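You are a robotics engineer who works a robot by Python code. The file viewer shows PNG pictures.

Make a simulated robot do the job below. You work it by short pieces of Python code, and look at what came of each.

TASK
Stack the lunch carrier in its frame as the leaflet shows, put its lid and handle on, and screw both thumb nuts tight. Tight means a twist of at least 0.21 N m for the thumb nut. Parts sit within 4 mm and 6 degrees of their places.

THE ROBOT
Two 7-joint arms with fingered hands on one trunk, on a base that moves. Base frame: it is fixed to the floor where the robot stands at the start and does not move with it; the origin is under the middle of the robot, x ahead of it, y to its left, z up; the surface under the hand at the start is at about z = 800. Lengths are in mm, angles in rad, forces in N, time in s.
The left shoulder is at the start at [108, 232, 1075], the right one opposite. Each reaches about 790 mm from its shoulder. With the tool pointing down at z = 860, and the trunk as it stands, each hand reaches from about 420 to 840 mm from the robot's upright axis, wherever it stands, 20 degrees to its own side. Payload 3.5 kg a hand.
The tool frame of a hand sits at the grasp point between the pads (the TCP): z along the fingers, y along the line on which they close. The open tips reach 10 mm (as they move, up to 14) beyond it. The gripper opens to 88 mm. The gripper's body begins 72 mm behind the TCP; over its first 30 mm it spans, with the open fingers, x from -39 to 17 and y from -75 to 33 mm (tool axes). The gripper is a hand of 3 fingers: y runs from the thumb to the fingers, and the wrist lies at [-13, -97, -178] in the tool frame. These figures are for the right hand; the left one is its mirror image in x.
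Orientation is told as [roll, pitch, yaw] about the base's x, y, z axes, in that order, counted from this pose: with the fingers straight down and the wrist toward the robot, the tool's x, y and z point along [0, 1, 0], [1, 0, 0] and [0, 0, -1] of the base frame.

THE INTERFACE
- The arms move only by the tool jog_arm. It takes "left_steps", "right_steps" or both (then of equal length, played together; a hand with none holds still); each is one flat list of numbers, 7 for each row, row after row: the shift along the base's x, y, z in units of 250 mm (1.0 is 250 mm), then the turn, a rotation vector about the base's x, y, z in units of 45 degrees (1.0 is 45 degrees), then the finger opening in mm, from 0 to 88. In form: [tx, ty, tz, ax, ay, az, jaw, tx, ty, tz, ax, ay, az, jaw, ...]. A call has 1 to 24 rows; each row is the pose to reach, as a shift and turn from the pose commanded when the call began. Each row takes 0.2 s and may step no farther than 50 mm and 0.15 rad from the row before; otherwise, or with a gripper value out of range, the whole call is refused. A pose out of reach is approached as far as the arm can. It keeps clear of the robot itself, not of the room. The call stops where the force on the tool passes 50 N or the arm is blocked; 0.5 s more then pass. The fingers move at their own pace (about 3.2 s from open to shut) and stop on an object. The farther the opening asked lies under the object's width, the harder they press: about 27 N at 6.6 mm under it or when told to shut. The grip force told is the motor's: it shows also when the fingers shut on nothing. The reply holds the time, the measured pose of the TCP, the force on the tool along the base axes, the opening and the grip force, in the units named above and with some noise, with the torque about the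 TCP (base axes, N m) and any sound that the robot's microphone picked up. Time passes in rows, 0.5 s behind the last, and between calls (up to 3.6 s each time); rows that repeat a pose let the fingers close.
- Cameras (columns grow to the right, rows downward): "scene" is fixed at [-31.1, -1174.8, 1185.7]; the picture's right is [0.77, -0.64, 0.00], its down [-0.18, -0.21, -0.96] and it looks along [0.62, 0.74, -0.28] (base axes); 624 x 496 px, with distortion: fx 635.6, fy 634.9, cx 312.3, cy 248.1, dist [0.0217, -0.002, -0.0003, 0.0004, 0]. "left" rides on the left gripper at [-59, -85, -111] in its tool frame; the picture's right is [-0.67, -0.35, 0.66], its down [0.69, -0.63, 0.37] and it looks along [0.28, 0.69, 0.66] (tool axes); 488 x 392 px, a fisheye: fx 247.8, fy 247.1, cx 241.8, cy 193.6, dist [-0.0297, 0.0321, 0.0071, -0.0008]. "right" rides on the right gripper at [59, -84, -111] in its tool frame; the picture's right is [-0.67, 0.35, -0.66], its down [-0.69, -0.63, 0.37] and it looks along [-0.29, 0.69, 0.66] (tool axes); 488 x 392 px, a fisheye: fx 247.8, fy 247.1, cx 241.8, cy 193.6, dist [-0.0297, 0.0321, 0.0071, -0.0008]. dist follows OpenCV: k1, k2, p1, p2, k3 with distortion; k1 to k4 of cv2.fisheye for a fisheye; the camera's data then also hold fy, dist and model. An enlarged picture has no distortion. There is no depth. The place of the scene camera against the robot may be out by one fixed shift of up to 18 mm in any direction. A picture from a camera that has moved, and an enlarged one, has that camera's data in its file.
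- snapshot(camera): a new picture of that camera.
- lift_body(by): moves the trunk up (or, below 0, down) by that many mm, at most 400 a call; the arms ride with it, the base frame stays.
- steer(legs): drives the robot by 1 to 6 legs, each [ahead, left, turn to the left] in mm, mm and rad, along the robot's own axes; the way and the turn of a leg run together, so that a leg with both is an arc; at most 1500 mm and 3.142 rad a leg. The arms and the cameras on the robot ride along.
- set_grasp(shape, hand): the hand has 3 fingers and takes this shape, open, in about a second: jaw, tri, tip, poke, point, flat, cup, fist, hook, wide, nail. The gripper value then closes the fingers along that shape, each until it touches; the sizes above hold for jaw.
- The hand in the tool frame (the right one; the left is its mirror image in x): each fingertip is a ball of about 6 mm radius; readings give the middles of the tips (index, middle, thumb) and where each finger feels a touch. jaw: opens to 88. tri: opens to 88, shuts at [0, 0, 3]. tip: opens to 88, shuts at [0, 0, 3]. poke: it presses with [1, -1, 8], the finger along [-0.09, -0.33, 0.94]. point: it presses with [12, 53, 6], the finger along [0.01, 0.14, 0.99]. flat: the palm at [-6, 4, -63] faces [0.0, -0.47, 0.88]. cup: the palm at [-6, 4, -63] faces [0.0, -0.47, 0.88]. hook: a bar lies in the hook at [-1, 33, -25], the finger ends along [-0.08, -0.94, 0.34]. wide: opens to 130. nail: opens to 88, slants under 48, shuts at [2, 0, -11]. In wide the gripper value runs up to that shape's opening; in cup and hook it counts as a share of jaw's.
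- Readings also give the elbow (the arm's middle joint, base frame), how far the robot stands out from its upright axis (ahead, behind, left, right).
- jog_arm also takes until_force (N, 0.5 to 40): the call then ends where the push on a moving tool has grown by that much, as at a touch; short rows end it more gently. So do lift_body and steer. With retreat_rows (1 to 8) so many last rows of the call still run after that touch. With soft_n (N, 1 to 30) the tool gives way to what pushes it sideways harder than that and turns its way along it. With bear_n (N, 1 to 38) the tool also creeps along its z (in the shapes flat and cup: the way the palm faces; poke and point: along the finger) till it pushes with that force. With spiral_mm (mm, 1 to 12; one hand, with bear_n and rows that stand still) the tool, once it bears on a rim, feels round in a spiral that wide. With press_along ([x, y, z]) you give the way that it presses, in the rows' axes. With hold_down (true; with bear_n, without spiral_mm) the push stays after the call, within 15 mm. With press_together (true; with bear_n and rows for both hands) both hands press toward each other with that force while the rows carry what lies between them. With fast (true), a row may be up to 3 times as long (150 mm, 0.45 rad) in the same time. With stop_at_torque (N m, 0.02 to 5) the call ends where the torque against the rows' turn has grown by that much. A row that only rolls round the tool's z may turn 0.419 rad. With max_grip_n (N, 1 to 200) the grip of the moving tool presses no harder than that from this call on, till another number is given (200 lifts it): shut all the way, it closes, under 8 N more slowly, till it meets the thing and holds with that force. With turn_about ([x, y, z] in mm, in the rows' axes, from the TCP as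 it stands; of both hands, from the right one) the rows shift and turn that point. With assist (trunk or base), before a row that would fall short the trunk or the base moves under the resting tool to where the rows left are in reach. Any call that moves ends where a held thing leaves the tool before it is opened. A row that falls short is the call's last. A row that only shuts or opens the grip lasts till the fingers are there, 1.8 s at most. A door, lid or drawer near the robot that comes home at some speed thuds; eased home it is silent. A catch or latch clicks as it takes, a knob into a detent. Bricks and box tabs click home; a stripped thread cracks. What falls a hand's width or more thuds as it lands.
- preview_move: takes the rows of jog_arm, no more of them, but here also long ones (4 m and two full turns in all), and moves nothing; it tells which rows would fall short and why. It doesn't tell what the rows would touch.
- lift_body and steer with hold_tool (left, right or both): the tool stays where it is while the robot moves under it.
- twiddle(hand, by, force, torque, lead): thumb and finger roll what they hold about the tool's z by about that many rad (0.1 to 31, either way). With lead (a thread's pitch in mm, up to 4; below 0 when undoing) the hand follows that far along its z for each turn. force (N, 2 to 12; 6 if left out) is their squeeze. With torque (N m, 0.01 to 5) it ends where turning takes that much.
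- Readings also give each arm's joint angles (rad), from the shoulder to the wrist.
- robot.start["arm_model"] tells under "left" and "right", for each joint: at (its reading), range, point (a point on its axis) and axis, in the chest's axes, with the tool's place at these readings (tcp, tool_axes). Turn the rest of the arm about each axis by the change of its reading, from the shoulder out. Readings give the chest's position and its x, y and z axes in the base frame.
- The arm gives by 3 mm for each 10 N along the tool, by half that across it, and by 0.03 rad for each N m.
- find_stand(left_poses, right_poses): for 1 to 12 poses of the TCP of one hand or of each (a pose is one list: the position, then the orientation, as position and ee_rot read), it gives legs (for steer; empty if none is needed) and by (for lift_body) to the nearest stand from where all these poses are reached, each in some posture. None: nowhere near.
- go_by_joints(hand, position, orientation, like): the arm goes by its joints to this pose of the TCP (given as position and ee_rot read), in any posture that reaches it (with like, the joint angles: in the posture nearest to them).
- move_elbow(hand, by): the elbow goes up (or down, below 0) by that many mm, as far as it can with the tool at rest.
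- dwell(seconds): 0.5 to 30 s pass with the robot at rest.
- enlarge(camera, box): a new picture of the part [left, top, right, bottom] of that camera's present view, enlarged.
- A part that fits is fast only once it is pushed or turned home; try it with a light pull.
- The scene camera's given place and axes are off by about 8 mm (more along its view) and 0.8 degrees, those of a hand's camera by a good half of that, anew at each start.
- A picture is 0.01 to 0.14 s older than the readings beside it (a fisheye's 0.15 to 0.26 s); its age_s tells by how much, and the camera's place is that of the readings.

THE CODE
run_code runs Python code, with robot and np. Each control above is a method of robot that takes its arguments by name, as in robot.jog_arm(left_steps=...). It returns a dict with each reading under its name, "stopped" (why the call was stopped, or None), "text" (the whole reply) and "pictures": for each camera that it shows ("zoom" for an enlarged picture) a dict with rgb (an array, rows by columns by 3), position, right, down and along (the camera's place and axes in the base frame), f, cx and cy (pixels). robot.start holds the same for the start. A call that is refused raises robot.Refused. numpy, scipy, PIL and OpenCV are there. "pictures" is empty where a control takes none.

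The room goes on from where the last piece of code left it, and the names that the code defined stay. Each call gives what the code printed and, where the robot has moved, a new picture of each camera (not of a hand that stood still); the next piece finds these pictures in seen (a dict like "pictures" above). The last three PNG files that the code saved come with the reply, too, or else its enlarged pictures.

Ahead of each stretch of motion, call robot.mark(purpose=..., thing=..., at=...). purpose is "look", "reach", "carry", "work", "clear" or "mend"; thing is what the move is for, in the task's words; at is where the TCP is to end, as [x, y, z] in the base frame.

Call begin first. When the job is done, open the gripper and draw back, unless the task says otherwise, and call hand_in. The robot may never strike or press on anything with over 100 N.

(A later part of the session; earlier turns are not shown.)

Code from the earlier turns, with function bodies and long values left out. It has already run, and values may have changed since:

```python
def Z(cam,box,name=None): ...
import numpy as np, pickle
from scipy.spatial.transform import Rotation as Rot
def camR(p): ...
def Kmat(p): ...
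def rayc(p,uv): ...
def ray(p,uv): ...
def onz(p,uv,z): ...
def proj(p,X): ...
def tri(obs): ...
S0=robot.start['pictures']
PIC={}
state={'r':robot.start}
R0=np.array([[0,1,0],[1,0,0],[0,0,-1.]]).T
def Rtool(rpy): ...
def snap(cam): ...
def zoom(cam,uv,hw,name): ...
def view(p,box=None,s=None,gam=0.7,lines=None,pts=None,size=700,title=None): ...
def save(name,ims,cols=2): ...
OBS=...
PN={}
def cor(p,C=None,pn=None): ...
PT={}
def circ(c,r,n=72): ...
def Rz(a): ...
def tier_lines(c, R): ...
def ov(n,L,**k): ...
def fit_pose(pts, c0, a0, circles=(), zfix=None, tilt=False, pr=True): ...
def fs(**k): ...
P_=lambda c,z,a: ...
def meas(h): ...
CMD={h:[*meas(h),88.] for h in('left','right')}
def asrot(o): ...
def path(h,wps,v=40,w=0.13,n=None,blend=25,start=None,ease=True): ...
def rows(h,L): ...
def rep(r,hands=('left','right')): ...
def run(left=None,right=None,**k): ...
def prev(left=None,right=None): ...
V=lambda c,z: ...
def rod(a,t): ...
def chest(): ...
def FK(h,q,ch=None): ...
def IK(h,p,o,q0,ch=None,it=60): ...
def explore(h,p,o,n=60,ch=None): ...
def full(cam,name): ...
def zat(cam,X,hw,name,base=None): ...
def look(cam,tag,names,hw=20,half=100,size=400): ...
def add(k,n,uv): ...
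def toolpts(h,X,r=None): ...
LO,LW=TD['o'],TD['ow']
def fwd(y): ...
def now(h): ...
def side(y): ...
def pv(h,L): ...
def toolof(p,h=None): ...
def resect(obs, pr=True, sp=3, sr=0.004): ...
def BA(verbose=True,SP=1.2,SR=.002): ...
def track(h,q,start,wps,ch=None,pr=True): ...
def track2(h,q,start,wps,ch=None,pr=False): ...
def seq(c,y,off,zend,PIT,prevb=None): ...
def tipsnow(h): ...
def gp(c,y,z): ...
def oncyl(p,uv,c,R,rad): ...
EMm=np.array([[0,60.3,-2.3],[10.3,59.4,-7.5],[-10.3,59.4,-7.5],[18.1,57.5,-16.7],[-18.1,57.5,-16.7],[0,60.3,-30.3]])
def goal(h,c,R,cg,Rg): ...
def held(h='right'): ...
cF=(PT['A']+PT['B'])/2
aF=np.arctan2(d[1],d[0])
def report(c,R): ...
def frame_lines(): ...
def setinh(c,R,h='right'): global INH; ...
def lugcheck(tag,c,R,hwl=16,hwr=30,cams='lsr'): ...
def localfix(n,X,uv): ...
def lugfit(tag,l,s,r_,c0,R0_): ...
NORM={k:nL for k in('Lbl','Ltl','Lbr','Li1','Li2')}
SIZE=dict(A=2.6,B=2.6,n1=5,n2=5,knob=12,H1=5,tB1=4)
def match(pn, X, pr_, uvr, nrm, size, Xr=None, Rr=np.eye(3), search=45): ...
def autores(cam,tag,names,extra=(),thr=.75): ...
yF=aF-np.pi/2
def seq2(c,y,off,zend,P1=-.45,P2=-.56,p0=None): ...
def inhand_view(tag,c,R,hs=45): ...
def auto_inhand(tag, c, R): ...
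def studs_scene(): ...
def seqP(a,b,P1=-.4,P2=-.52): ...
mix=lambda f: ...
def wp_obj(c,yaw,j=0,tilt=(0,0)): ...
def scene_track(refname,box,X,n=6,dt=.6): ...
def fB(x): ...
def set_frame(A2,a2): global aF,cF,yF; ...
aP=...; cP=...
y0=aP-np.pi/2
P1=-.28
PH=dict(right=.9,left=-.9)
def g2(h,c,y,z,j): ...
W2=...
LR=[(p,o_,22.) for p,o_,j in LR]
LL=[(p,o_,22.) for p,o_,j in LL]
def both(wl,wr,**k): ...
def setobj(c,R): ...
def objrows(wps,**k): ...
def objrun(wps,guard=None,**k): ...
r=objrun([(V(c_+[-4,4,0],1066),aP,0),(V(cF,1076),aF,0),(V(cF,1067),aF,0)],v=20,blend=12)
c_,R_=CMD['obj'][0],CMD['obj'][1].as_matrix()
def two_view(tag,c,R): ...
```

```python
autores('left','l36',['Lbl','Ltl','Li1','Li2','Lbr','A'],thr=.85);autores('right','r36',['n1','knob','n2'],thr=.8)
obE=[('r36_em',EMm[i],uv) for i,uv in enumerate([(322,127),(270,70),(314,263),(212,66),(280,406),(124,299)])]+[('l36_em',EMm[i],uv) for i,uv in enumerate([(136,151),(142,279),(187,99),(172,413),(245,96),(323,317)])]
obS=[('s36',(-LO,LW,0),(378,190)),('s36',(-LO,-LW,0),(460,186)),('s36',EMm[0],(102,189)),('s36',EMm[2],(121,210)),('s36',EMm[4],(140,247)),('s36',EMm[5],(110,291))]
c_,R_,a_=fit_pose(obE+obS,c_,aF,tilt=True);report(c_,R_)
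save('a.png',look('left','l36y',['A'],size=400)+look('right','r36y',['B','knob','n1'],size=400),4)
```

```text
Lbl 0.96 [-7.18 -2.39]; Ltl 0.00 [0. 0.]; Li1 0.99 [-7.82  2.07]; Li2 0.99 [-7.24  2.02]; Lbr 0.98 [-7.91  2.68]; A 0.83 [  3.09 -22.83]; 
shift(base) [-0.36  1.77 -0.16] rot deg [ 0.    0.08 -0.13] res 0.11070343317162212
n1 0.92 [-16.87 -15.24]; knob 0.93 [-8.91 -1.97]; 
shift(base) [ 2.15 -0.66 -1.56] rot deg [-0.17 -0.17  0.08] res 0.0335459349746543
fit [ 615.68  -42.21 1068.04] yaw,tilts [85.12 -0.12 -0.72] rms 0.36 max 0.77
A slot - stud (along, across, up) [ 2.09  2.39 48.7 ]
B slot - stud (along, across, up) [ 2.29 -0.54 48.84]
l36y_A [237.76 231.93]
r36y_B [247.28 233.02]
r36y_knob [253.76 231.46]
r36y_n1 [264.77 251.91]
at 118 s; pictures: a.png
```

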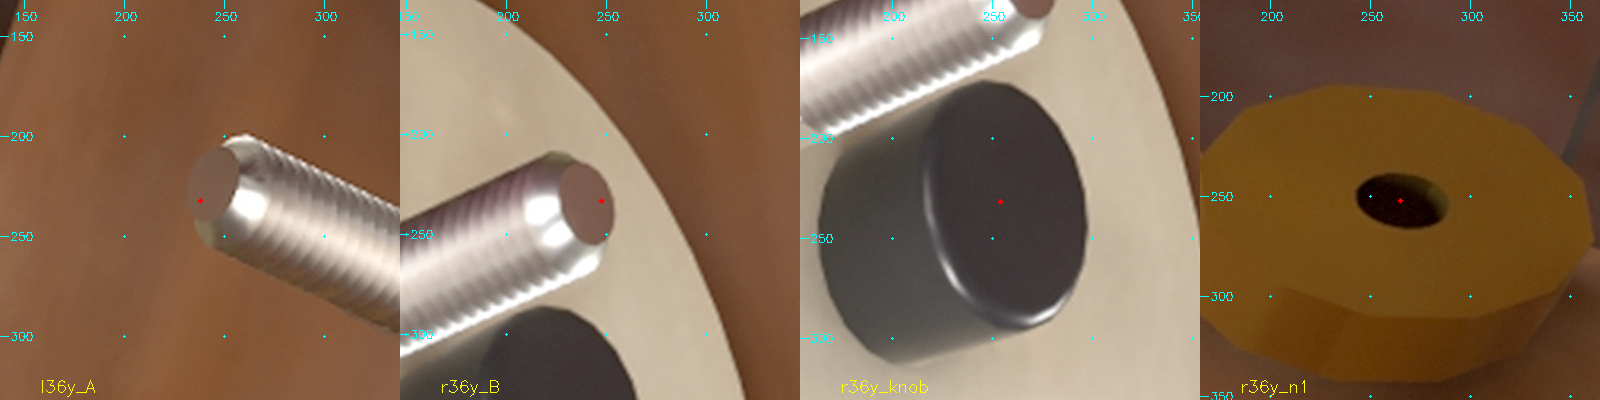

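```python
add('A','l36y_A',(244.5,224.5));add('B','r36y_B',(239.5,234.5));add('n1','r36y_n1',(265.5,252));add('knob','r36y_knob',(255,232))
autores('left','l36',['Lbl','Li1','Li2','Lbr'],[('l36y_A',PT['A'],(244.5,224.5))],thr=.85);autores('right','r36',['n1','knob'],[('r36y_B',PT['B'],(239.5,234.5))],thr=.8)
c_,R_,a_=fit_pose(obE+obS,c_,aF,tilt=True);report(c_,R_)
REF2=[(n,np.array(m,float),np.array(uv,float),c_.copy(),R_.copy()) for n,m,uv in obE+obS]
assert np.linalg.norm((c_-cF)[:2])<4
setobj(c_,R_)
r=objrun([(V(cF,1061),aF,0),(V(cF,1025),aF,0)],guard=4,v=10,blend=3)
def two_fit(tag,c,R):
    autores('left','l'+tag,['Lbl','Li1','Li2','Lbr','A'],thr=.8);autores('right','r'+tag,['n1','knob','B'],thr=.8)
    two_view(tag,c,R);ob=[]
    for n,m,uv,cr,Rr in REF2:
        n2=n.replace('36',tag);nr=R@(np.array([-1.,0,0]) if abs(m[0])>70 else np.r_[m[:2],0]/60.3)
        u,sc=match(cor(n2),c+R@m,cor(n),uv,nr,3 if n[0]!='s' else 4,Xr=cr+Rr@m,Rr=Rr@R.T,search=40 if n[0]!='s' else 14);print('%.2f'%sc,end=' ')
        if sc>.85: ob.append((n2,m,u))
    c,R,_=fit_pose(ob,c,aF,tilt=True);report(c,R);return c,R
c_,R_=two_fit('37',CMD['obj'][0],CMD['obj'][1].as_matrix())
ims=[]
for cam,k,hw in(('left','A',30),('right','B',30),('scene','B',35)):
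    n=cam[0]+'37z';zat(cam,PT[k],hw,n);ims.append(ov(n,tier_lines(c_,R_)[3:],size=500,pts=proj(cor(n),PT[k]),box=[200,150,400,350] if cam=='scene' else None))
save('a.png',ims,3)
```

```text
Lbl 0.96 [-7.18 -2.39]; Li1 0.99 [-7.83  2.07]; Li2 0.99 [-7.24  2.03]; Lbr 0.98 [-7.91  2.68]; 
shift(base) [-1.07  2.61  1.28] rot deg [ 0.07  0.08 -0.08] res 0.10804501530972745
n1 1.00 [-15.96 -14.94]; knob 1.00 [-7.7  -1.73]; 
shift(base) [ 3.47 -0.99 -0.79] rot deg [-0.18  0.03  0.16] res 0.05206958590031264
fit [ 616.08  -43.04 1068.17] yaw,tilts [84.49 -0.08 -0.59] rms 0.21 max 0.46
A slot - stud (along, across, up) [ 1.33  1.17 48.87]
B slot - stud (along, across, up) [ 1.51 -0.27 48.93]
t 120.0 stopped: None
  left [585.6, 3.4, 1027.2] [0.01, -0.283, -1.018] F [1.2, -1.8, -2.1] T [0.09, 0.1, 0.07] gap 0.2 grip 27.0 elbow [332.7, 344.2, 1111.0] cmd [ 585.5     4.64 1024.77]
  right [576.2, -87.7, 1024.7] [-0.002, -0.286, 0.775] F [-1.4, 2.1, -1.6] T [0.0, 0.02, 0.05] gap 0.0 grip 27.1 elbow [301.3, -420.3, 1179.8] cmd [ 574.57  -87.93 1026.24]
   left_touch : [[-5.1, 2.4, 1.7], [9.6, 2.9, 2.2], [1.2, -2.1, 3.3]]
   right_touch : [[5.3, 0.7, 1.8], [-10.6, 2.8, 3.9], [0.1, -3.0, 2.3]]
   left joints allow a turn about the tool's z of : [1.396, -1.92]
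   right joints allow a turn about the tool's z of : [1.745, -4.363]
[[-5.4, 4.5, 4.0], [10.1, 6.1, 2.8], [0.3, -4.3, 1.4]] [[5.4, 4.1, 3.0], [-10.1, 4.7, 2.9], [0.3, -5.8, 2.1]]
Lbl 0.97 [ 1.96 -0.95]; Li1 0.99 [1.64 1.03]; Li2 0.98 [1.38 0.23]; Lbr 0.98 [0.81 0.91]; A 0.82 [ 25.34 -14.65]; 
shift(base) [-0.38  2.01  2.91] rot deg [0.1  0.08 0.05] res 0.133676494008796
n1 0.99 [-12.23  -6.37]; knob 0.99 [-7.92  5.27]; B 0.47 [-19.87  35.73]; 
shift(base) [ 1.43 -0.02 -0.4 ] rot deg [-0.11 -0.18  0.14] res 0.023274651448133458
[[352.0, 157.0], [299.0, 100.0], [346.0, 296.0], [237.0, 97.0], [312.0, 438.0], [153.0, 333.0]]
[[141.0, 159.0], [148.0, 288.0], [191.0, 105.0], [181.0, 420.0], [248.0, 102.0], [329.0, 321.0]]
0.99 0.99 0.99 0.99 0.99 1.00 0.99 0.99 0.99 0.99 0.90 1.00 0.98 0.98 0.92 0.99 0.99 0.94 fit [ 616.3   -44.71 1025.6 ] yaw,tilts [84.34  0.09 -0.22] rms 0.41 max 0.79
A slot - stud (along, across, up) [-0.29  0.65  6.45]
B slot - stud (along, across, up) [-0.11 -0.44  6.2 ]
at 120 s; pictures: scene, right, left, a.png
```

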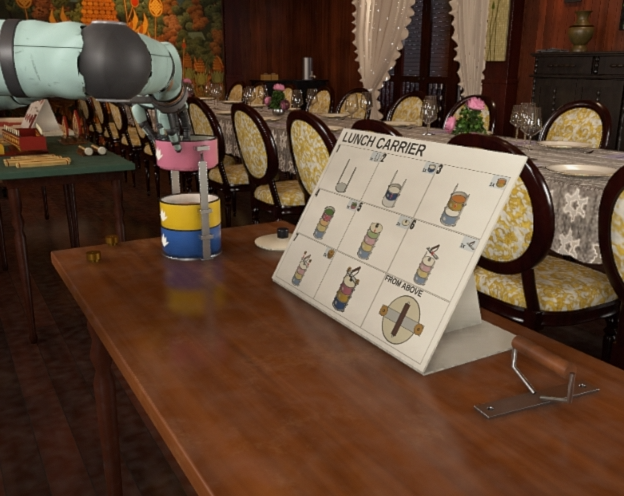

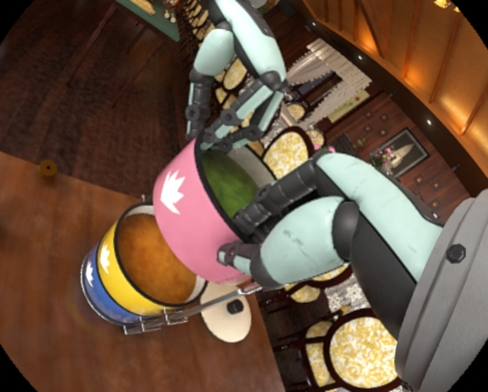

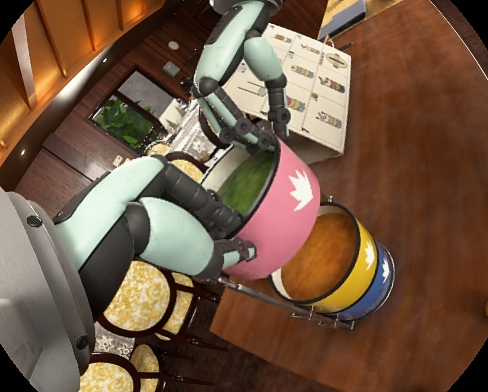

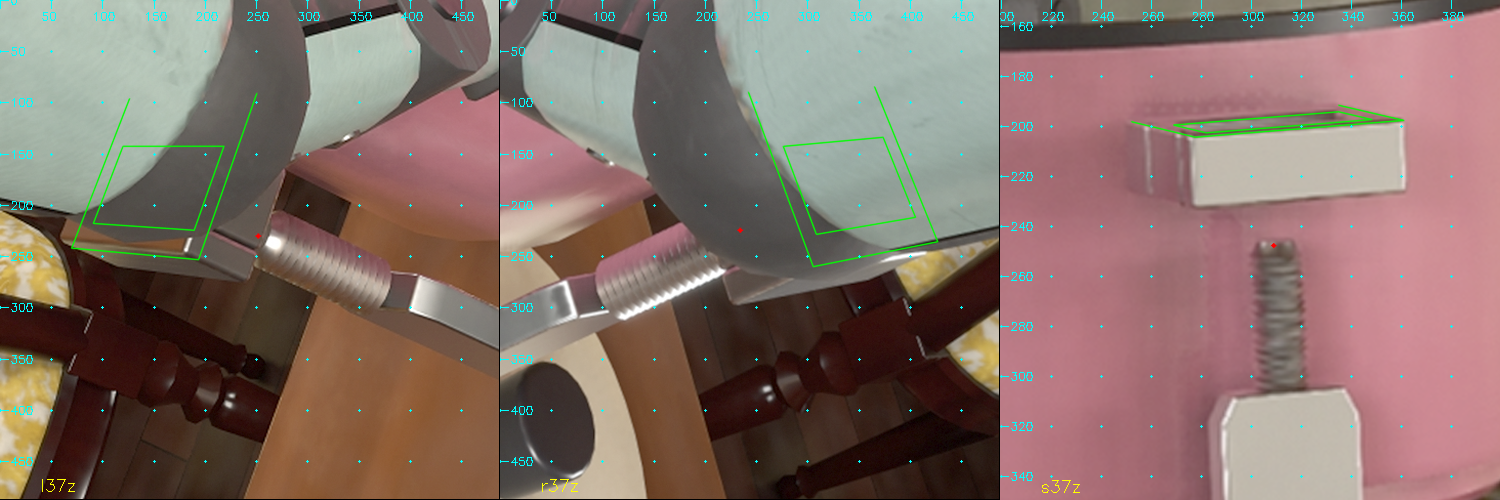

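```python
setobj(c_,R_)
r=objrun([(V(cF,984),aF,0)],guard=3,v=4)
if not r['stopped']: r=objrun([(V(cF,948),aF,0)],guard=4,v=5)
print(CMD['obj'][0])
zat('scene',V(cF,930),45,'s38');save('a.png',view('s38',s=1.2))
```

```text
t 123.3 stopped: None
  left [585.8, 3.4, 984.2] [0.001, -0.29, -1.02] F [-0.1, -1.1, -1.8] T [0.08, 0.13, 0.07] gap 0.2 grip 26.6 elbow [326.3, 342.9, 1089.0] cmd [586.05   5.09 983.21]
  right [574.6, -86.1, 983.5] [-0.002, -0.287, 0.765] F [0.5, 2.5, -2.1] T [-0.04, 0.02, 0.01] gap 0.0 grip 27.0 elbow [298.7, -420.1, 1154.3] cmd [574.38 -87.39 984.87]
   left_touch : [[-4.9, 1.1, 1.8], [9.9, 3.0, 2.7], [0.9, -2.3, 2.6]]
   right_touch : [[4.8, 0.7, 1.4], [-9.0, 1.8, 3.5], [-1.3, -3.4, 3.0]]
   left joints allow a turn about the tool's z of : [1.396, -2.443]
   right joints allow a turn about the tool's z of : [1.745, 0.0]
[[-5.4, 4.5, 4.0], [10.1, 6.1, 2.8], [0.3, -4.3, 1.4]] [[5.4, 4.1, 3.0], [-8.5, 5.1, 3.1], [0.3, -5.8, 2.1]]
t 125.5 stopped: stopped in row 9 (right hand): the force on the tool changed by as much as was asked; the commanded pose now lies on the row's line, as far along as the tool got
  left [585.6, 4.9, 954.7] [0.001, -0.29, -1.02] F [-0.3, -3.0, -1.8] T [0.09, 0.11, 0.05] gap 0.2 grip 26.7 elbow [323.0, 341.4, 1072.4] cmd [585.6   4.9 954.7]
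  right [574.2, -88.1, 954.6] [-0.002, -0.286, 0.766] F [-0.8, 2.6, 0.5] T [-0.06, 0.02, 0.01] gap 0.0 grip 27.1 elbow [301.5, -416.4, 1134.8] cmd [574.2 -88.1 954.6]
   left_touch : [[-4.6, 2.1, 1.9], [10.5, 2.6, 2.7], [0.9, -2.1, 2.5]]
   right_touch : [[5.8, 1.8, 2.1], [-9.1, 2.9, 4.4], [-1.3, -3.6, 2.8]]
   left joints allow a turn about the tool's z of : [1.222, -2.443]
   right joints allow a turn about the tool's z of : [1.745, 0.0]
   stopped in row 9 (right hand) : the force on the tool changed by as much as was asked; the commanded pose now lies on the row's line, as far along as the tool got
[[-5.4, 4.5, 4.0], [9.9, 7.5, 3.2], [0.3, -4.3, 1.4]] [[5.4, 4.1, 3.0], [-8.5, 5.1, 3.1], [0.3, -5.8, 2.1]]
[616.13 -44.95 954.61]
at 126 s; pictures: scene, right, left, a.png
```

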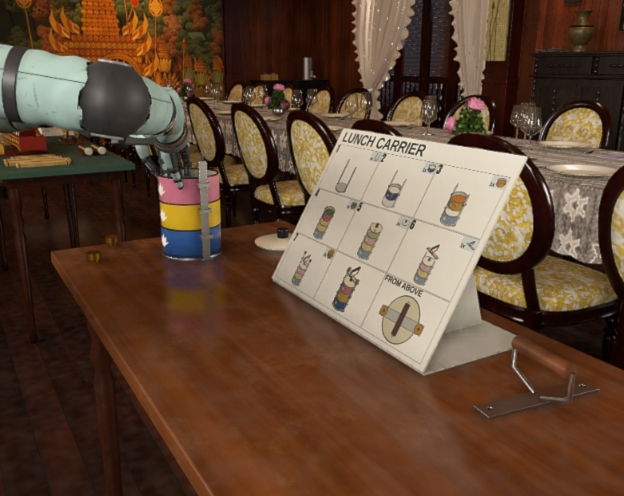

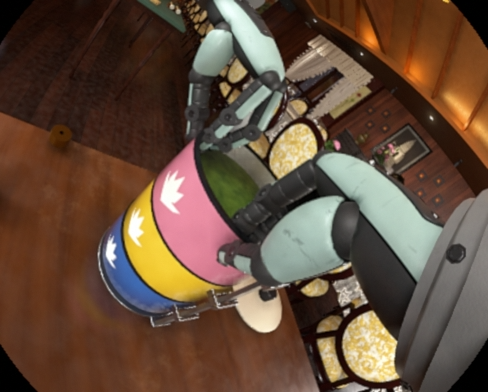

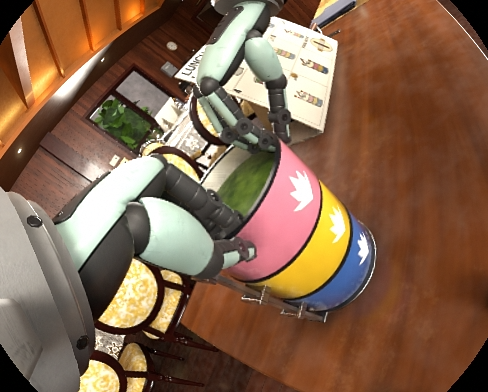

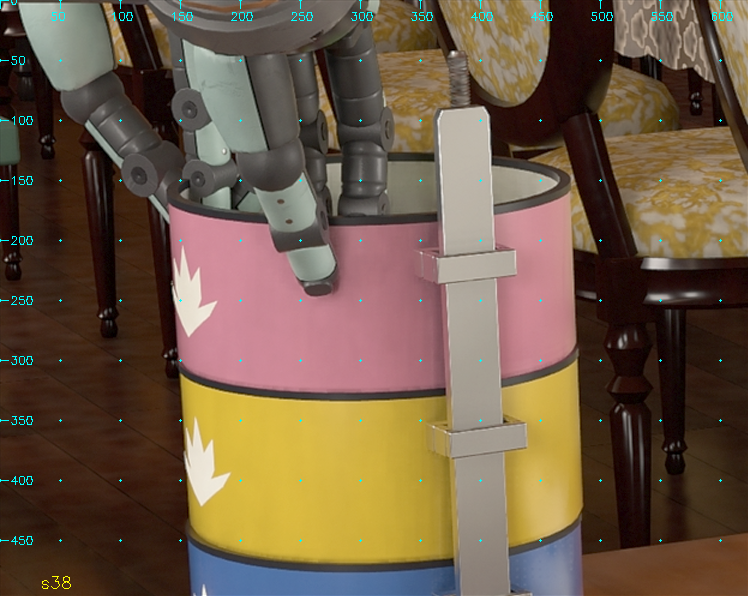

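```python
h2=onz(cor('s_H'),(525,274),PT['H1'][2]);cH=(PT['H1']+h2)/2;d=h2-PT['H1'];aH=np.arctan2(d[1],d[0]);print(cH,np.degrees(aH),np.linalg.norm(d))
def onplane(p,uv,X,n): d=ray(p,uv);return p['position']+d*(((X-p['position'])@n)/(d@n))[:,None]
print('grip end centre/top/bottom',(onplane(cor('s_H'),[(471,207),(473,177),(468,237),(236,78)],cH,fwd(aH))-cH)@Rz(aH))
K=PT['knob'];nv=K-cor('s_lid')['position'];nv[2]=0;nv/=np.linalg.norm(nv)
print('lid',(onplane(cor('s_lid'),[(289,64),(372,64),(291,119),(133,150),(133,160),(143,178)],K,nv)-V(K,0))@np.array([np.cross(nv,[0,0,1]),[0,0,1]]).T)
qR=np.array(state['r']['right_joint angles']);qL=np.array(state['r']['left_joint angles'])
def stand_eval(dx,dy,th,pr=False):
    R=Rz(th);t=np.array([dx,dy,0.]);ch=(R@chest()[0]+t,R@chest()[1])
    st={h:(R@CMD[h][0]+t,Rot.from_matrix(R)*CMD[h][1],0) for h in PH}
    wR=[(st['right'][0]+[0,0,90],None,0),(V(K,1000),.7,0),(V(K,829),.7,0),(V(K,1060),.7,0),(V(cF,1060),.7,0),(V(cF,990),.7,0),(V(cF,1060),.7,0),([570,-300,1080],.3,0),([570,-700,1050],-.2,0),(V(cH,950),aH,0),(V(cH,855),aH,0),(V(cH,980),aH,0),([590,-650,1150],0,0),([620,-330,1150],.8,0),(V(cF,1090),aF,0),(V(cF,1050),aF,0)]
    wL=[([560,190,1100],-.8,0),(V(PT['n1'],900),-.5,0),(V(PT['n1'],813),-.5,0),(V(PT['n1'],1050),-.5,0),(V(PT['A'],1025),-.5,0),(V(PT['n2'],1000),-.5,0),(V(PT['n2'],813),-.5,0),(V(PT['n2']+[60,0,0],1050),-.5,0),(V(PT['B'],1025),0.,0)]
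    return track2('right',qR,st['right'],wR,ch,pr)[1],track2('left',qL,st['left'],wL,ch,pr)[1]
for dx,dy,th in[(90,-200,.35),(110,-180,.25),(70,-180,.4),(130,-150,.15),(100,-140,.3),(140,-120,0)]: print(dx,dy,th,stand_eval(dx,dy,th))
print(robot.find_stand(right_poses=[P_(K,829,.7),P_(cH,855,aH),P_(cF,1050,aF)])['text'])
```

```text
[ 607.87 -838.71  802.97] -17.369835774456117 136.3648827323276
grip end centre/top/bottom [[ -0.   -41.69  53.09]
 [ -0.   -41.16  60.78]
 [ -0.   -41.93  45.22]
 [ -0.    41.    52.1 ]]
lid [[-12.33 834.22]
 [ 12.87 833.96]
 [-11.96 816.91]
 [-60.2  807.64]
 [-60.27 804.48]
 [-57.36 798.73]]
90 -200 0.35 ('fail@10', 'm0.21(j4@5) ez1032 sv0.28')
110 -180 0.25 ('fail@14', 'm0.03(j4@5) ez1034 sv0.28')
70 -180 0.4 ('fail@9', 'm0.33(j4@5) ez1029 sv0.28')
130 -150 0.15 ('m0.00(j5@9) ez1093 sv0.13', 'fail@5')
100 -140 0.3 ('fail@9', 'm0.11(j4@5) ez1023 sv0.29')
140 -120 0 ('m0.00(j5@10) ez1089 sv0.12', 'fail@5')
legs: [[150.0, -225.0, 0.0], [0.0, 0.0, 0.262]]
by: -100.0
at 126 s; pictures: scene
```

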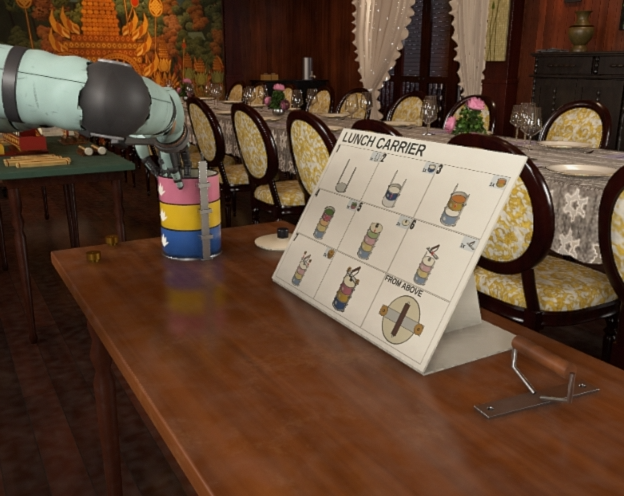

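```python
def stand_eval(dx,dy,th,pr=False,ph=0.,pl=0.,yl=.7,dz=0):
    R=Rz(th);t=np.array([dx,dy,0.]);f=-dz/110
    c0=chest()[0]*(1-f)+f*np.array(robot.start['chest position']);A0=Rot.from_euler('y',.113*(1-f)+.256*f).as_matrix()
    ch=(R@c0+t,R@A0)
    st={h:(R@CMD[h][0]+t,Rot.from_matrix(R)*CMD[h][1],0) for h in PH}
    ol=[0,pl,yl];oh=lambda y:[0,ph,y]
    wR=[(st['right'][0]+[0,0,90],None,0),(V(K,1000),ol,0),(V(K,829),ol,0),(V(K,1060),ol,0),(V(cF,1060),ol,0),(V(cF,990),ol,0),(V(cF,1060),ol,0),([590,-300,1080],oh(0),0),([570,-700,1050],oh(-.4),0),(V(cH,950),oh(aH),0),(V(cH,858),oh(aH),0),(V(cH,1000),oh(aH),0),([590,-650,1120],oh(-.2),0),([640,-330,1130],oh(.6),0),(V(cF,1090),oh(aF),0),(V(cF,1055),oh(aF),0)]
    wL=[([560,190,1100],-.8,0),(V(PT['n1'],900),-.5,0),(V(PT['n1'],813),-.5,0),(V(PT['n1'],1050),-.5,0),(V(PT['A'],1025),-.5,0),(V(PT['n2'],1000),-.9,0),(V(PT['n2'],813),-.9,0),(V(PT['n2']+[60,0,0],1050),-.7,0),(V(PT['B'],1025),0.,0)]
    return track2('right',qR,st['right'],wR,ch,pr)[1],track2('left',qL,st['left'],wL,ch,False)[1]
print(stand_eval(110,-200,.2,True))
for dx,dy,th in[(110,-220,.22),(120,-200,.15),(100,-240,.3)]:
    for dz in(0,-70): print(dx,dy,th,dz,stand_eval(dx,dy,th,dz=dz))
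```

```text
[ 1.39  1.05 -1.16  1.77  1.46 -0.79  0.6 ] elbow [ 490.13 -553.77 1187.88] wr [ 618.98 -297.   1187.8 ]
   [ 1.58  0.55 -1.27  0.91  1.72 -1.07  0.51] elbow [ 522.17 -397.74 1184.54] wr [ 727.18 -196.59 1177.64]
   [ 1.35  0.28 -1.27  0.51  1.63 -0.74  0.17] elbow [ 497.65 -346.86 1091.31] wr [ 727.37 -196.49 1006.74]
   [ 1.67  0.57 -1.24  0.89  1.8  -1.19  0.52] elbow [ 521.31 -395.38 1215.02] wr [ 727.37 -196.5  1237.72]
   [ 1.81  0.63 -1.4   1.62  1.6  -1.28  1.36] elbow [ 516.11 -401.29 1255.78] wr [ 550.45 -116.63 1237.73]
   [ 1.69  0.58 -1.46  1.62  1.41 -1.2   1.41] elbow [ 521.51 -398.51 1215.07] wr [ 550.47 -116.63 1167.73]
   [ 1.81  0.63 -1.4   1.62  1.6  -1.28  1.36] elbow [ 515.98 -401.23 1256.38] wr [ 550.46 -116.63 1237.73]
   [ 1.92  1.34 -1.57  2.28  1.7  -1.61  2.1 ] elbow [ 439.36 -590.19 1309.03] wr [ 493.07 -312.66 1257.73]
   [ 1.7   2.28 -1.78  2.01  1.61 -1.05  1.1 ] elbow [ 193.76 -707.14 1271.12] wr [ 475.8  -673.9  1227.73]
   [ 1.72  1.94 -2.34  1.29  2.39 -0.44 -0.1 ] elbow [ 288.41 -702.24 1263.5 ] wr [ 511.6  -821.8  1127.75]
   [ 0.82  1.75 -1.66  1.19  2.86 -0.24 -0.56] elbow [ 322.71 -702.02 1216.18] wr [ 511.53 -821.77 1035.79]
   [ 1.22  2.02 -1.71  1.33  2.33 -0.61  0.04] elbow [ 269.77 -702.63 1277.01] wr [ 511.6  -821.79 1177.75]
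   [ 1.25  2.24 -1.19  1.98  1.94 -1.06  0.89] elbow [ 209.93 -692.4  1314.11] wr [ 492.49 -643.13 1297.73]
   [ 1.46  1.45 -0.97  1.99  1.92 -1.4   0.96] elbow [ 420.34 -635.52 1251.03] wr [ 567.14 -395.16 1307.73]
   [ 1.59  0.56 -0.99  1.38  2.   -1.41  0.26] elbow [ 522.52 -403.15 1195.51] wr [ 618.67 -142.23 1267.73]
   [ 1.52  0.55 -1.    1.4   1.93 -1.36  0.23] elbow [ 522.16 -406.39 1174.16] wr [ 618.68 -142.22 1232.73]
('m0.00(j5@10) ez1091 sv0.08', 'm0.13(j4@5) ez1044 sv0.26')
110 -220 0.22 0 ('m0.00(j5@10) ez1091 sv0.06', 'm0.17(j4@5) ez1048 sv0.25')
110 -220 0.22 -70 ('m0.00(j3@10) ez1058 sv0.22', 'm0.07(j4@6) ez1017 sv0.25')
120 -200 0.15 0 ('m0.00(j5@10) ez1091 sv0.07', 'm0.06(j4@5) ez1054 sv0.26')
120 -200 0.15 -70 ('m0.00(j3@10) ez1057 sv0.09', 'fail@6')
100 -240 0.3 0 ('fail@14', 'm0.30(j4@5) ez1039 sv0.26')
100 -240 0.3 -70 ('m0.00(j2@9) ez1059 sv0.22', 'm0.19(j4@6) ez1003 sv0.29')
at 126 s; pictures: none, as the robot has not moved
```

```python
def cam_at(h,p,o):
    p0=S0[h];Rt0=Rtool(robot.start[h+'_ee_rot']);Rc=Rt0.T@camR(p0);tc=Rt0.T@(p0['position']-np.array(robot.start[h+'_position']))
    Rt=asrot(o).as_matrix()@R0;q={k:v for k,v in p0.items() if k!='rgb'};q['position']=np.array(p,float)+Rt@tc;q['right'],q['down'],q['along']=(Rt@Rc).T;return q
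q=cam_at('right',[428.6,-277,874.9],[0,-.45,1.167])
for uv in[(57,8),(40,45),(22,80),(2,130)]:
    d=ray(q,uv)[0];print([q['position']+d*(y-q['position'][1])/d[1] for y in(-80,0,80)])
E1,E2=onz(cor('s32'),[(53,262),(205,490)],800);nE=np.cross(E2-E1,[0,0,1]);nE/=np.linalg.norm(nE);print(E1,E2,'edge distance now',abs(E1@nE),'then',abs((E1-[108,-208,0])@nE))
print(robot.find_stand(right_poses=[P_(K,829,.7),P_(cH,855,aH)])['text'])
```

```text
[array([210.59, -80.  , 865.17]), array([178.75,   0.  , 844.9 ]), array([146.91,  80.  , 824.63])]
[array([216.8 , -80.  , 819.54]), array([186.68,   0.  , 786.7 ]), array([156.55,  80.  , 753.87])]
[array([216.99, -80.  , 769.31]), array([186.91,   0.  , 722.63]), array([156.84,  80.  , 675.95])]
[array([217.43, -80.  , 686.71]), array([187.48,   0.  , 617.27]), array([157.53,  80.  , 547.84])]
[370.58  67.06 800.  ] [ 226.36 -728.05  800.  ] edge distance now 352.66087613419444 then 209.27332172376472
legs: [[150.0, -150.0, 0.0]]
by: -200.0
at 126 s; pictures: scene
```

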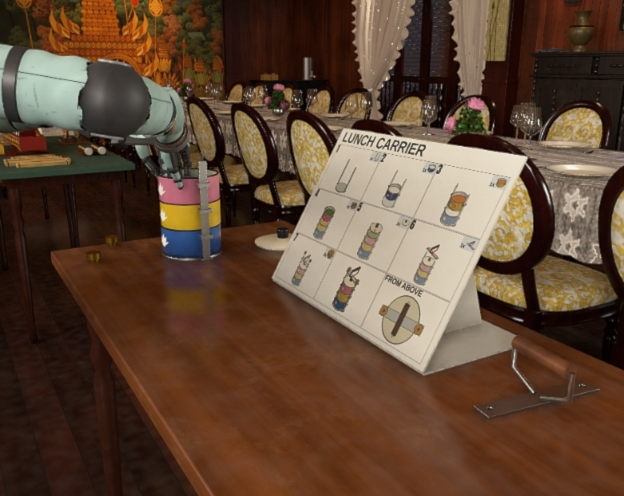

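```python
for p,y in[([520,290,1100],-1.02),([520,290,1100],-1.3),([560,250,1100],-1.3),([560,250,1100],-1.5)]:
    q=cam_at('left',p,y);print(y,proj(q,[[160,0,800],[160,0,700],[160,80,800],[160,-80,800],[100,0,800]]).round(0).tolist())
for dx,dy,th in[(90,-200,.22),(85,-220,.25),(95,-180,.18)]:
    for dz,pl in((0,0),(0,-.15),(-50,0)): print(dx,dy,th,dz,pl,abs((E1-[dx-2,dy-3,0])@nE).round(),stand_eval(dx,dy,th,dz=dz,pl=pl,ph=pl))
```

```text
-1.02 [[502.0, 80.0], [496.0, 112.0], [525.0, 110.0], [481.0, 55.0], [528.0, 71.0]]
-1.3 [[442.0, 66.0], [445.0, 97.0], [468.0, 87.0], [419.0, 50.0], [461.0, 54.0]]
-1.3 [[468.0, 67.0], [468.0, 99.0], [497.0, 89.0], [442.0, 50.0], [487.0, 54.0]]
-1.5 [[426.0, 63.0], [431.0, 92.0], [455.0, 77.0], [400.0, 51.0], [441.0, 48.0]]
90 -200 0.22 0 0 230.0 ('fail@2', 'm0.22(j4@5) ez1038 sv0.27')
90 -200 0.22 0 -0.15 230.0 ('fail@12', 'm0.22(j4@5) ez1038 sv0.27')
90 -200 0.22 -50 0 230.0 ('m0.00(j3@10) ez1066 sv0.08', 'm0.15(j4@6) ez1012 sv0.29')
85 -220 0.25 0 0 231.0 ('fail@2', 'm0.29(j4@5) ez1039 sv0.26')
85 -220 0.25 0 -0.15 231.0 ('fail@10', 'm0.29(j4@5) ez1039 sv0.26')
85 -220 0.25 -50 0 231.0 ('m0.00(j3@10) ez1066 sv0.06', 'm0.21(j4@6) ez1012 sv0.29')
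95 -180 0.18 0 0 228.0 ('fail@2', 'm0.15(j4@5) ez1037 sv0.27')
95 -180 0.18 0 -0.15 228.0 ('fail@14', 'm0.15(j4@5) ez1037 sv0.27')
95 -180 0.18 -50 0 228.0 ('m0.00(j5@10) ez1065 sv0.09', 'm0.08(j4@6) ez1012 sv0.29')
at 126 s; pictures: none, as the robot has not moved
```

```python
robot.mark(purpose='clear',thing='pink tier',at=(CMD['right'][0]+[0,0,105]).tolist())
r=run(**{h:[(CMD[h][0]-[0,0,.5],CMD[h][1],22.)] for h in PH})
LL=path('left',[(CMD['left'][0]+[-4,4,85],None,22),([530,280,1100],-1.25,50)],blend=15)
LR=path('right',[(CMD['right'][0]+[-4,-4,80],None,22),(CMD['right'][0]+[10,-10,108],.5,50)],n=len(LL),blend=10)
r=run(left=LL,right=LR)
zoom('left',(435,90),52,'l39');zat('scene',V(cF,905),58,'s39')
L_=[circ([-2,-3,z],175) for z in(800,)]+[np.array([E1,E2])]
save('a.png',[ov('l39',L_,size=600,gam=.5),view('s39',s=1.2)])
```

```text
t 127.0 stopped: None
  left [585.2, 5.2, 954.2] [0.002, -0.287, -1.022] F [-0.3, 1.0, 0.6] T [0.0, 0.0, 0.0] gap 22.8 grip 0.0 elbow [320.2, 344.0, 1070.6] cmd [585.6   4.9 954.2]
  right [573.5, -87.1, 953.6] [-0.002, -0.286, 0.766] F [0.0, -0.1, 0.6] T [0.01, 0.0, 0.02] gap 22.6 grip 0.0 elbow [301.5, -416.4, 1134.8] cmd [574.2 -88.1 954.1]
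   left joints allow a turn about the tool's z of : [1.222, -2.443]
   right joints allow a turn about the tool's z of : [1.745, 0.0]
t 129.7 stopped: None
  left [530.7, 281.0, 1100.4] [-0.001, -0.002, -1.253] F [0.4, 0.4, -0.3] T [0.01, 0.0, 0.03] gap 49.2 grip 0.1 elbow [251.3, 471.7, 1190.8] cmd [ 530.  280. 1100.]
  right [583.3, -97.5, 1063.6] [0.001, 0.004, 0.502] F [0.1, -0.5, 0.8] T [0.0, 0.0, 0.0] gap 48.4 grip 0.0 elbow [325.7, -380.5, 1232.9] cmd [ 584.2  -98.1 1062.1]
   left joints allow a turn about the tool's z of : [0.524, -3.142]
   right joints allow a turn about the tool's z of : [2.094, -1.571]
at 130 s; pictures: scene, right, left, a.png
```

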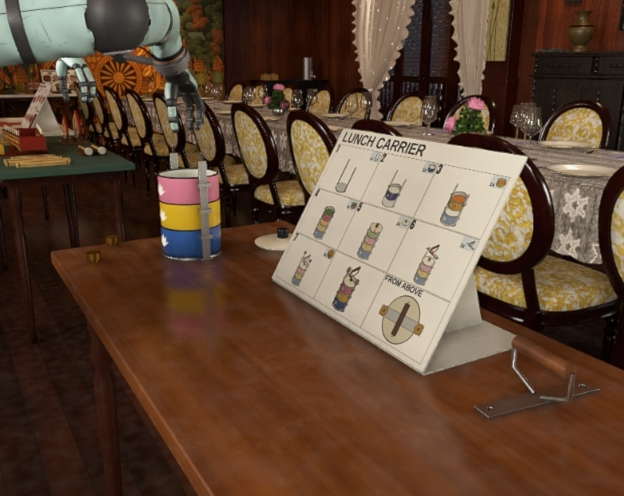

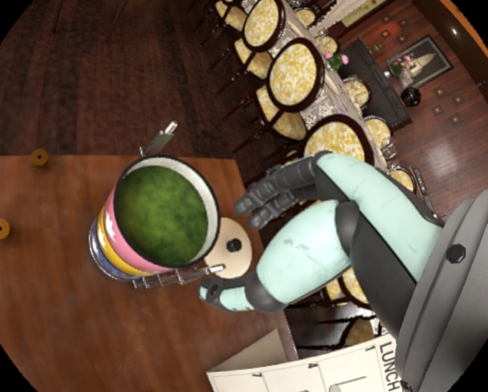

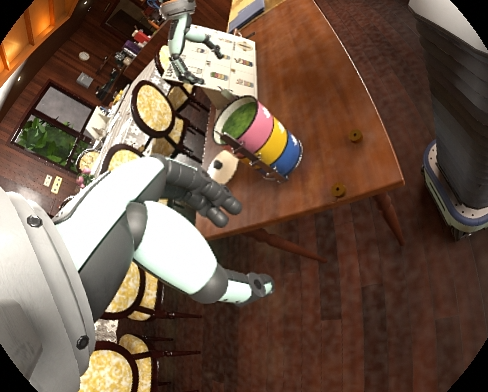

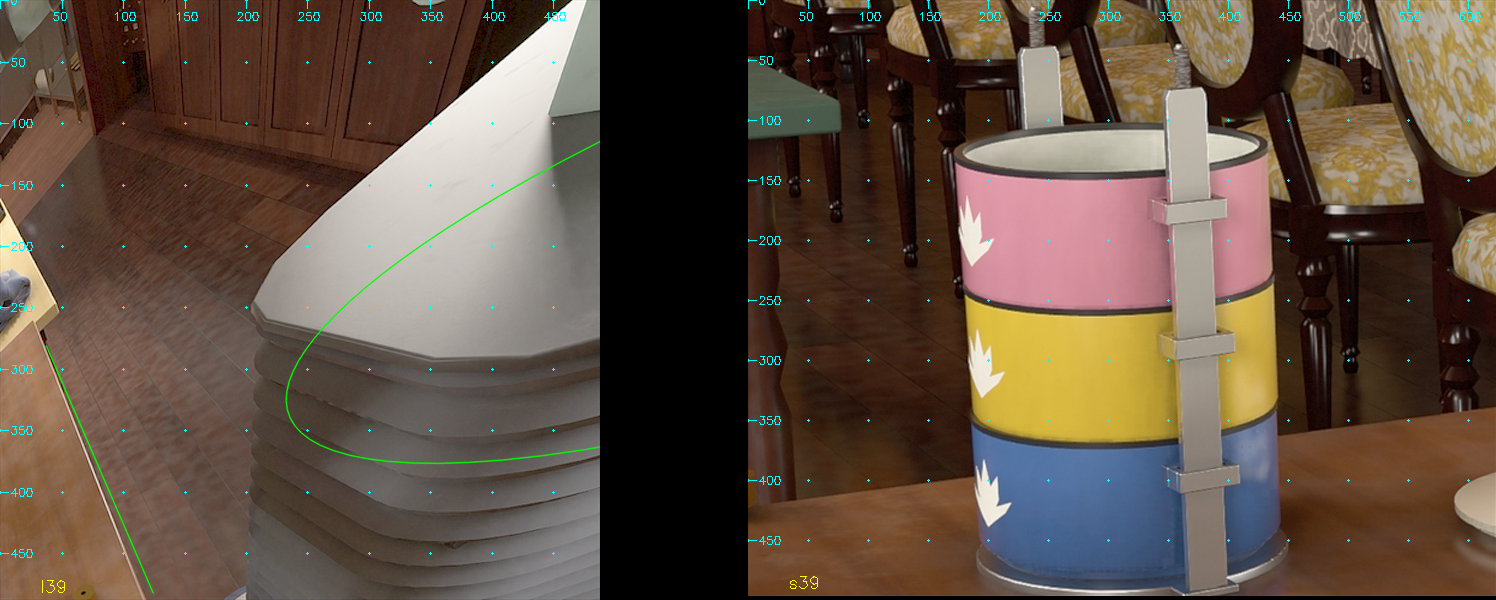

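```python
p=cor('l39')
for uv in[(205,245),(200,440)]:
    d=ray(p,uv)[0];n_=np.cross(d,[0,0,1]);n_/=np.linalg.norm(n_);print(np.degrees(np.arctan2(-n_[1],-n_[0])),(p['position']-[-2,-3,0])@n_)
print('edge by left cam',[(X-E1)@nE for X in onz(p,[(38,292),(118,485)],800)],nE)
robot.mark(purpose='reach',thing='lid',at=[float(K[0]),float(K[1]),829.])
r=robot.steer(legs=[[100,-200,0.0],[0,0,0.22]]) if False else None
# one arc: chord (100,-200) in the start frame, turned by half the heading change
th=.22;ch_=Rz(-th/2)@np.array([100,-200,0.])*(th/2)/np.sin(th/2)
print(ch_)
```

```text
-30.583263957029196 -207.10778521500356
-31.098931414861163 -202.3844794928182
edge by left cam [np.float64(-8.70166749195426), np.float64(-8.530962975674363)] [-0.98  0.18  0.  ]
[  77.6  -210.19    0.  ]
at 130 s; pictures: none, as the robot has not moved
```

```python
for z in(800,830,860): print(z,(onz(p,[(205,245),(215,258),(280,276),(355,291),(420,287),(486,278)],z)[:,:2]-[-2,-3]).round().tolist())
for dx,dy,th in[(75,-200,.22),(70,-220,.25),(85,-180,.15),(70,-200,.3)]:
    for dz,pl in((0,-.3),(-70,0),(-70,-.2),(-140,0)): print(dx,dy,th,dz,pl,abs((E1-[dx-2,dy-3,0])@nE).round(),stand_eval(dx,dy,th,dz=dz,pl=pl,ph=0))
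```

```text
800 [[64.0, -299.0], [79.0, -249.0], [82.0, -118.0], [79.0, -20.0], [64.0, 24.0], [47.0, 54.0]]
830 [[92.0, -252.0], [105.0, -205.0], [109.0, -84.0], [106.0, 7.0], [91.0, 47.0], [76.0, 75.0]]
860 [[119.0, -205.0], [132.0, -162.0], [135.0, -50.0], [133.0, 33.0], [119.0, 70.0], [105.0, 96.0]]
75 -200 0.22 0 -0.3 245.0 ('m0.00(j5@10) ez1066 sv0.06', 'm0.28(j4@5) ez1042 sv0.26')
75 -200 0.22 -70 0 245.0 ('m0.00(j3@10) ez1049 sv0.07', 'm0.17(j4@6) ez1007 sv0.29')
75 -200 0.22 -70 -0.2 245.0 ('m0.00(j3@10) ez1033 sv0.07', 'm0.17(j4@6) ez1007 sv0.29')
75 -200 0.22 -140 0 245.0 ('m0.19(j2@10) ez1009 sv0.21', 'm0.06(j4@6) ez977 sv0.28')
70 -220 0.25 0 -0.3 246.0 ('m0.00(j5@10) ez1067 sv0.05', 'm0.35(j4@5) ez1043 sv0.25')
70 -220 0.25 -70 0 246.0 ('m0.00(j3@10) ez1050 sv0.09', 'm0.24(j4@6) ez1008 sv0.29')
70 -220 0.25 -70 -0.2 246.0 ('m0.00(j3@10) ez1034 sv0.09', 'm0.24(j4@6) ez1008 sv0.29')
70 -220 0.25 -140 0 246.0 ('m0.09(j2@10) ez1004 sv0.19', 'm0.13(j4@6) ez976 sv0.29')
85 -180 0.15 0 -0.3 238.0 ('m0.04(j5@10) ez1064 sv0.07', 'm0.17(j4@5) ez1047 sv0.26')
85 -180 0.15 -70 0 238.0 ('m0.06(j5@10) ez1048 sv0.11', 'm0.06(j4@6) ez1016 sv0.27')
85 -180 0.15 -70 -0.2 238.0 ('m0.09(j5@10) ez1030 sv0.11', 'm0.06(j4@6) ez1016 sv0.27')
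85 -180 0.15 -140 0 238.0 ('m0.18(j3@10) ez1008 sv0.17', 'fail@6')
70 -200 0.3 0 -0.3 250.0 ('fail@14', 'm0.38(j4@5) ez1033 sv0.26')
70 -200 0.3 -70 0 250.0 ('m0.00(j3@10) ez1051 sv0.08', 'm0.26(j4@6) ez993 sv0.30')
70 -200 0.3 -70 -0.2 250.0 ('m0.00(j3@10) ez1036 sv0.08', 'm0.26(j4@6) ez993 sv0.30')
70 -200 0.3 -140 0 250.0 ('m0.00(j2@10) ez977 sv0.25', 'm0.15(j4@6) ez959 sv0.31')
at 130 s; pictures: none, as the robot has not moved
```

```python
r=robot.lift_body(by=-65,hold_tool='both');state['r']=r
for h in PH: CMD[h]=[*meas(h),50.]
rep(r);print(r['chest position'])
zoom('left',(435,90),52,'l40');save('a.png',view('l40',size=400,gam=.5,pts=proj(cor('l40'),onz(cor('l39'),[(205,245),(200,440)],800))))
```

```text
t 131.4 stopped: None
  left [530.5, 281.2, 1100.9] [0.005, 0.004, -1.257] F [-0.5, -0.6, -0.7] T [0.01, -0.05, -0.02] gap 49.2 grip 0.1 elbow [270.5, 472.9, 1156.7] cmd [ 530.5  281.2 1100.9]
  right [584.8, -96.4, 1064.6] [0.001, 0.002, 0.502] F [0.3, -0.1, -0.9] T [-0.02, -0.03, 0.02] gap 48.7 grip 0.0 elbow [342.7, -386.5, 1198.2] cmd [ 584.8  -96.4 1064.6]
[30.0, 0.8, 1109.5]
at 131 s; pictures: scene, a.png
```

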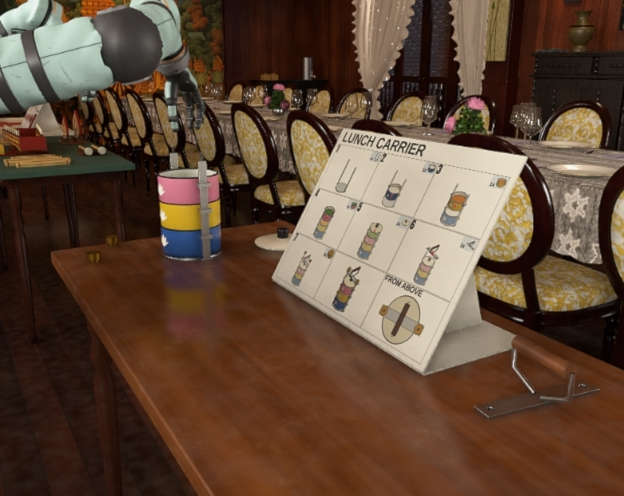

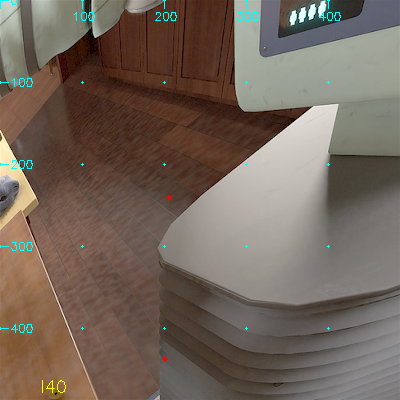

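```python
th=.22;ch_=Rz(-th/2)@np.array([75,-200,0.])*(th/2)/np.sin(th/2)
r=robot.steer(legs=[[float(ch_[0]),float(ch_[1]),th]]);state['r']=r
for h in PH: CMD[h]=[*meas(h),50.]
rep(r);print(r['robot x, y, heading'],r['chest position'])
for yl in(.5,.7,.9):
    w_=[(V(K,1000),yl,50),(V(K,829),yl,50),(V(K,1060),yl,50),(V(cF,1060),yl,50),(V(cF,985),yl,50)]
    print(yl,track2('right',np.array(r['right_joint angles']),CMD['right'],w_,pr=yl==.7)[1],pv('right',w_))
```

```text
t 133.5 stopped: None
  left [532.3, 188.5, 1100.1] [0.006, 0.003, -1.031] F [-0.1, -0.1, 0.4] T [0.0, -0.02, -0.02] gap 49.2 grip 0.1 elbow [232.7, 320.0, 1156.0] cmd [ 532.3  188.5 1100.1]
  right [667.5, -167.9, 1063.5] [0.004, 0.005, 0.724] F [-0.6, -0.6, -0.5] T [-0.04, 0.02, 0.0] gap 48.7 grip 0.1 elbow [491.4, -504.2, 1199.6] cmd [ 667.5 -167.9 1063.5]
[78.6, -200.8, 0.221] [106.0, -195.5, 1110.2]
0.5 m0.79(j4@1) ez1065 sv0.18 every row is in reach
   [ 1.74  0.61 -1.19  0.86  1.81 -1.23  0.49] elbow [ 515.16 -387.67 1145.44] wr [ 727.23 -196.56 1177.63]
   [ 1.5   0.48 -1.25  0.75  1.61 -0.89  0.36] elbow [ 508.25 -375.42 1056.88] wr [ 727.35 -196.5  1006.73]
   [ 1.85  0.59 -1.16  0.76  1.89 -1.35  0.48] elbow [ 510.13 -374.04 1175.82] wr [ 727.35 -196.51 1237.72]
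   [ 1.96  0.7  -1.31  1.55  1.77 -1.41  1.29] elbow [ 503.54 -398.91 1212.22] wr [ 550.46 -116.63 1237.73]
   [ 1.83  0.68 -1.36  1.62  1.58 -1.31  1.34] elbow [ 512.61 -401.24 1172.66] wr [ 550.47 -116.63 1162.73]
0.7 m0.72(j4@1) ez1056 sv0.16 every row is in reach
0.9 m0.58(j4@1) ez1051 sv0.13 every row is in reach
at 134 s; pictures: scene, right, left
```

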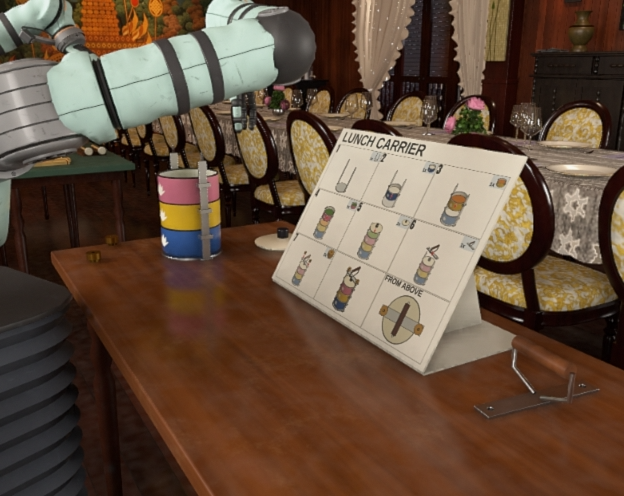

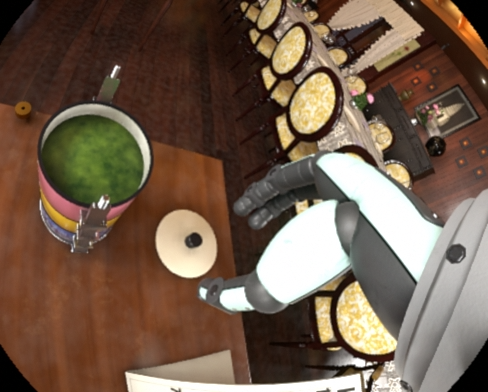

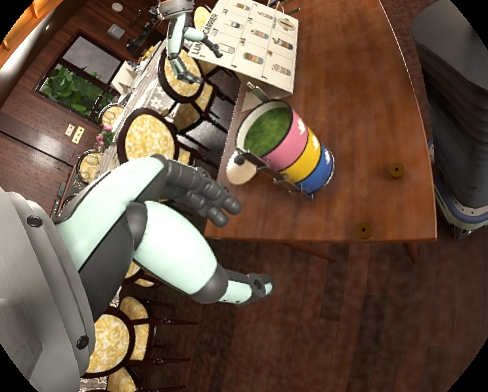

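```python
def autores(cam,tag,names,extra=(),thr=.75,sp=1.5,sr=.003,keep=False):
    full(cam,tag);obs=list(extra);key=(cam,PIC[tag]['t'])
    if not keep: PN.pop(key,None)
    for k in names:
        u=proj(cor(tag),PT[k])[0]
        if not(8<u[0]<480 and 8<u[1]<384): continue
        n=tag+'_'+k;zat(cam,PT[k],20,n,tag);pn=cor(n);dn=PT[k]-pn['position'];dn/=np.linalg.norm(dn)
        refs=sorted(OBS[k],key=lambda o:-(ray(cor(o[0]),o[1])[0]@dn))[:3]
        uv,sc=max([match(pn,PT[k],cor(m),np.array(uvr),NORM[k],SIZE.get(k,6),search=60) for m,uvr in refs],key=lambda t:t[1])
        print(k,'%.2f'%sc,uv-proj(pn,PT[k])[0],end='; ')
        if sc>thr: obs.append((n,PT[k],uv))
    print();resect(obs,sp=sp,sr=sr);return obs
autores('left','l41',['Lbl','Ltl','Li1','Li2','Lbr','n1','n2'],thr=.88,sp=5,sr=.008)
autores('right','r41',['n1','knob','Lbl'],thr=.88,sp=5,sr=.004)
ims=look('left','l41y',['A','B'],size=330)+look('right','r41y',['A','B'],size=330,half=150)
zoom('scene',(188,160),35,'s41_top');ims.append(view('s41_top',box=[150,100,470,300],size=330,pts=proj(cor('s41_top'),[PT['A'],PT['B']])))
save('a.png',ims,5)
```

```text
Lbl 0.95 [ 0.81 -6.64]; Ltl 0.99 [ 5.01 -3.75]; Li1 0.98 [ 1.33 -3.31]; Li2 0.98 [ 1.65 -2.67]; Lbr 0.98 [ 0.53 -2.65]; n1 0.97 [-3.55 -9.55]; n2 0.98 [-11.26 -15.04]; 
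shift(base) [-1.56  3.27  0.43] rot deg [-0.01 -0.11  0.08] res 1.026964957465296
n1 0.97 [-13.61   0.3 ]; knob 0.97 [-7.65 13.39]; Lbl 0.97 [-9.18 19.47]; 
shift(base) [-0.92  3.59 -0.33] rot deg [-0.19 -0.44 -0.03] res 0.072149220495902
l41y_A [241.97 243.35]
l41y_B [243.92 255.82]
r41y_A [261.72 268.76]
r41y_B [252.41 242.25]
at 134 s; pictures: a.png
```

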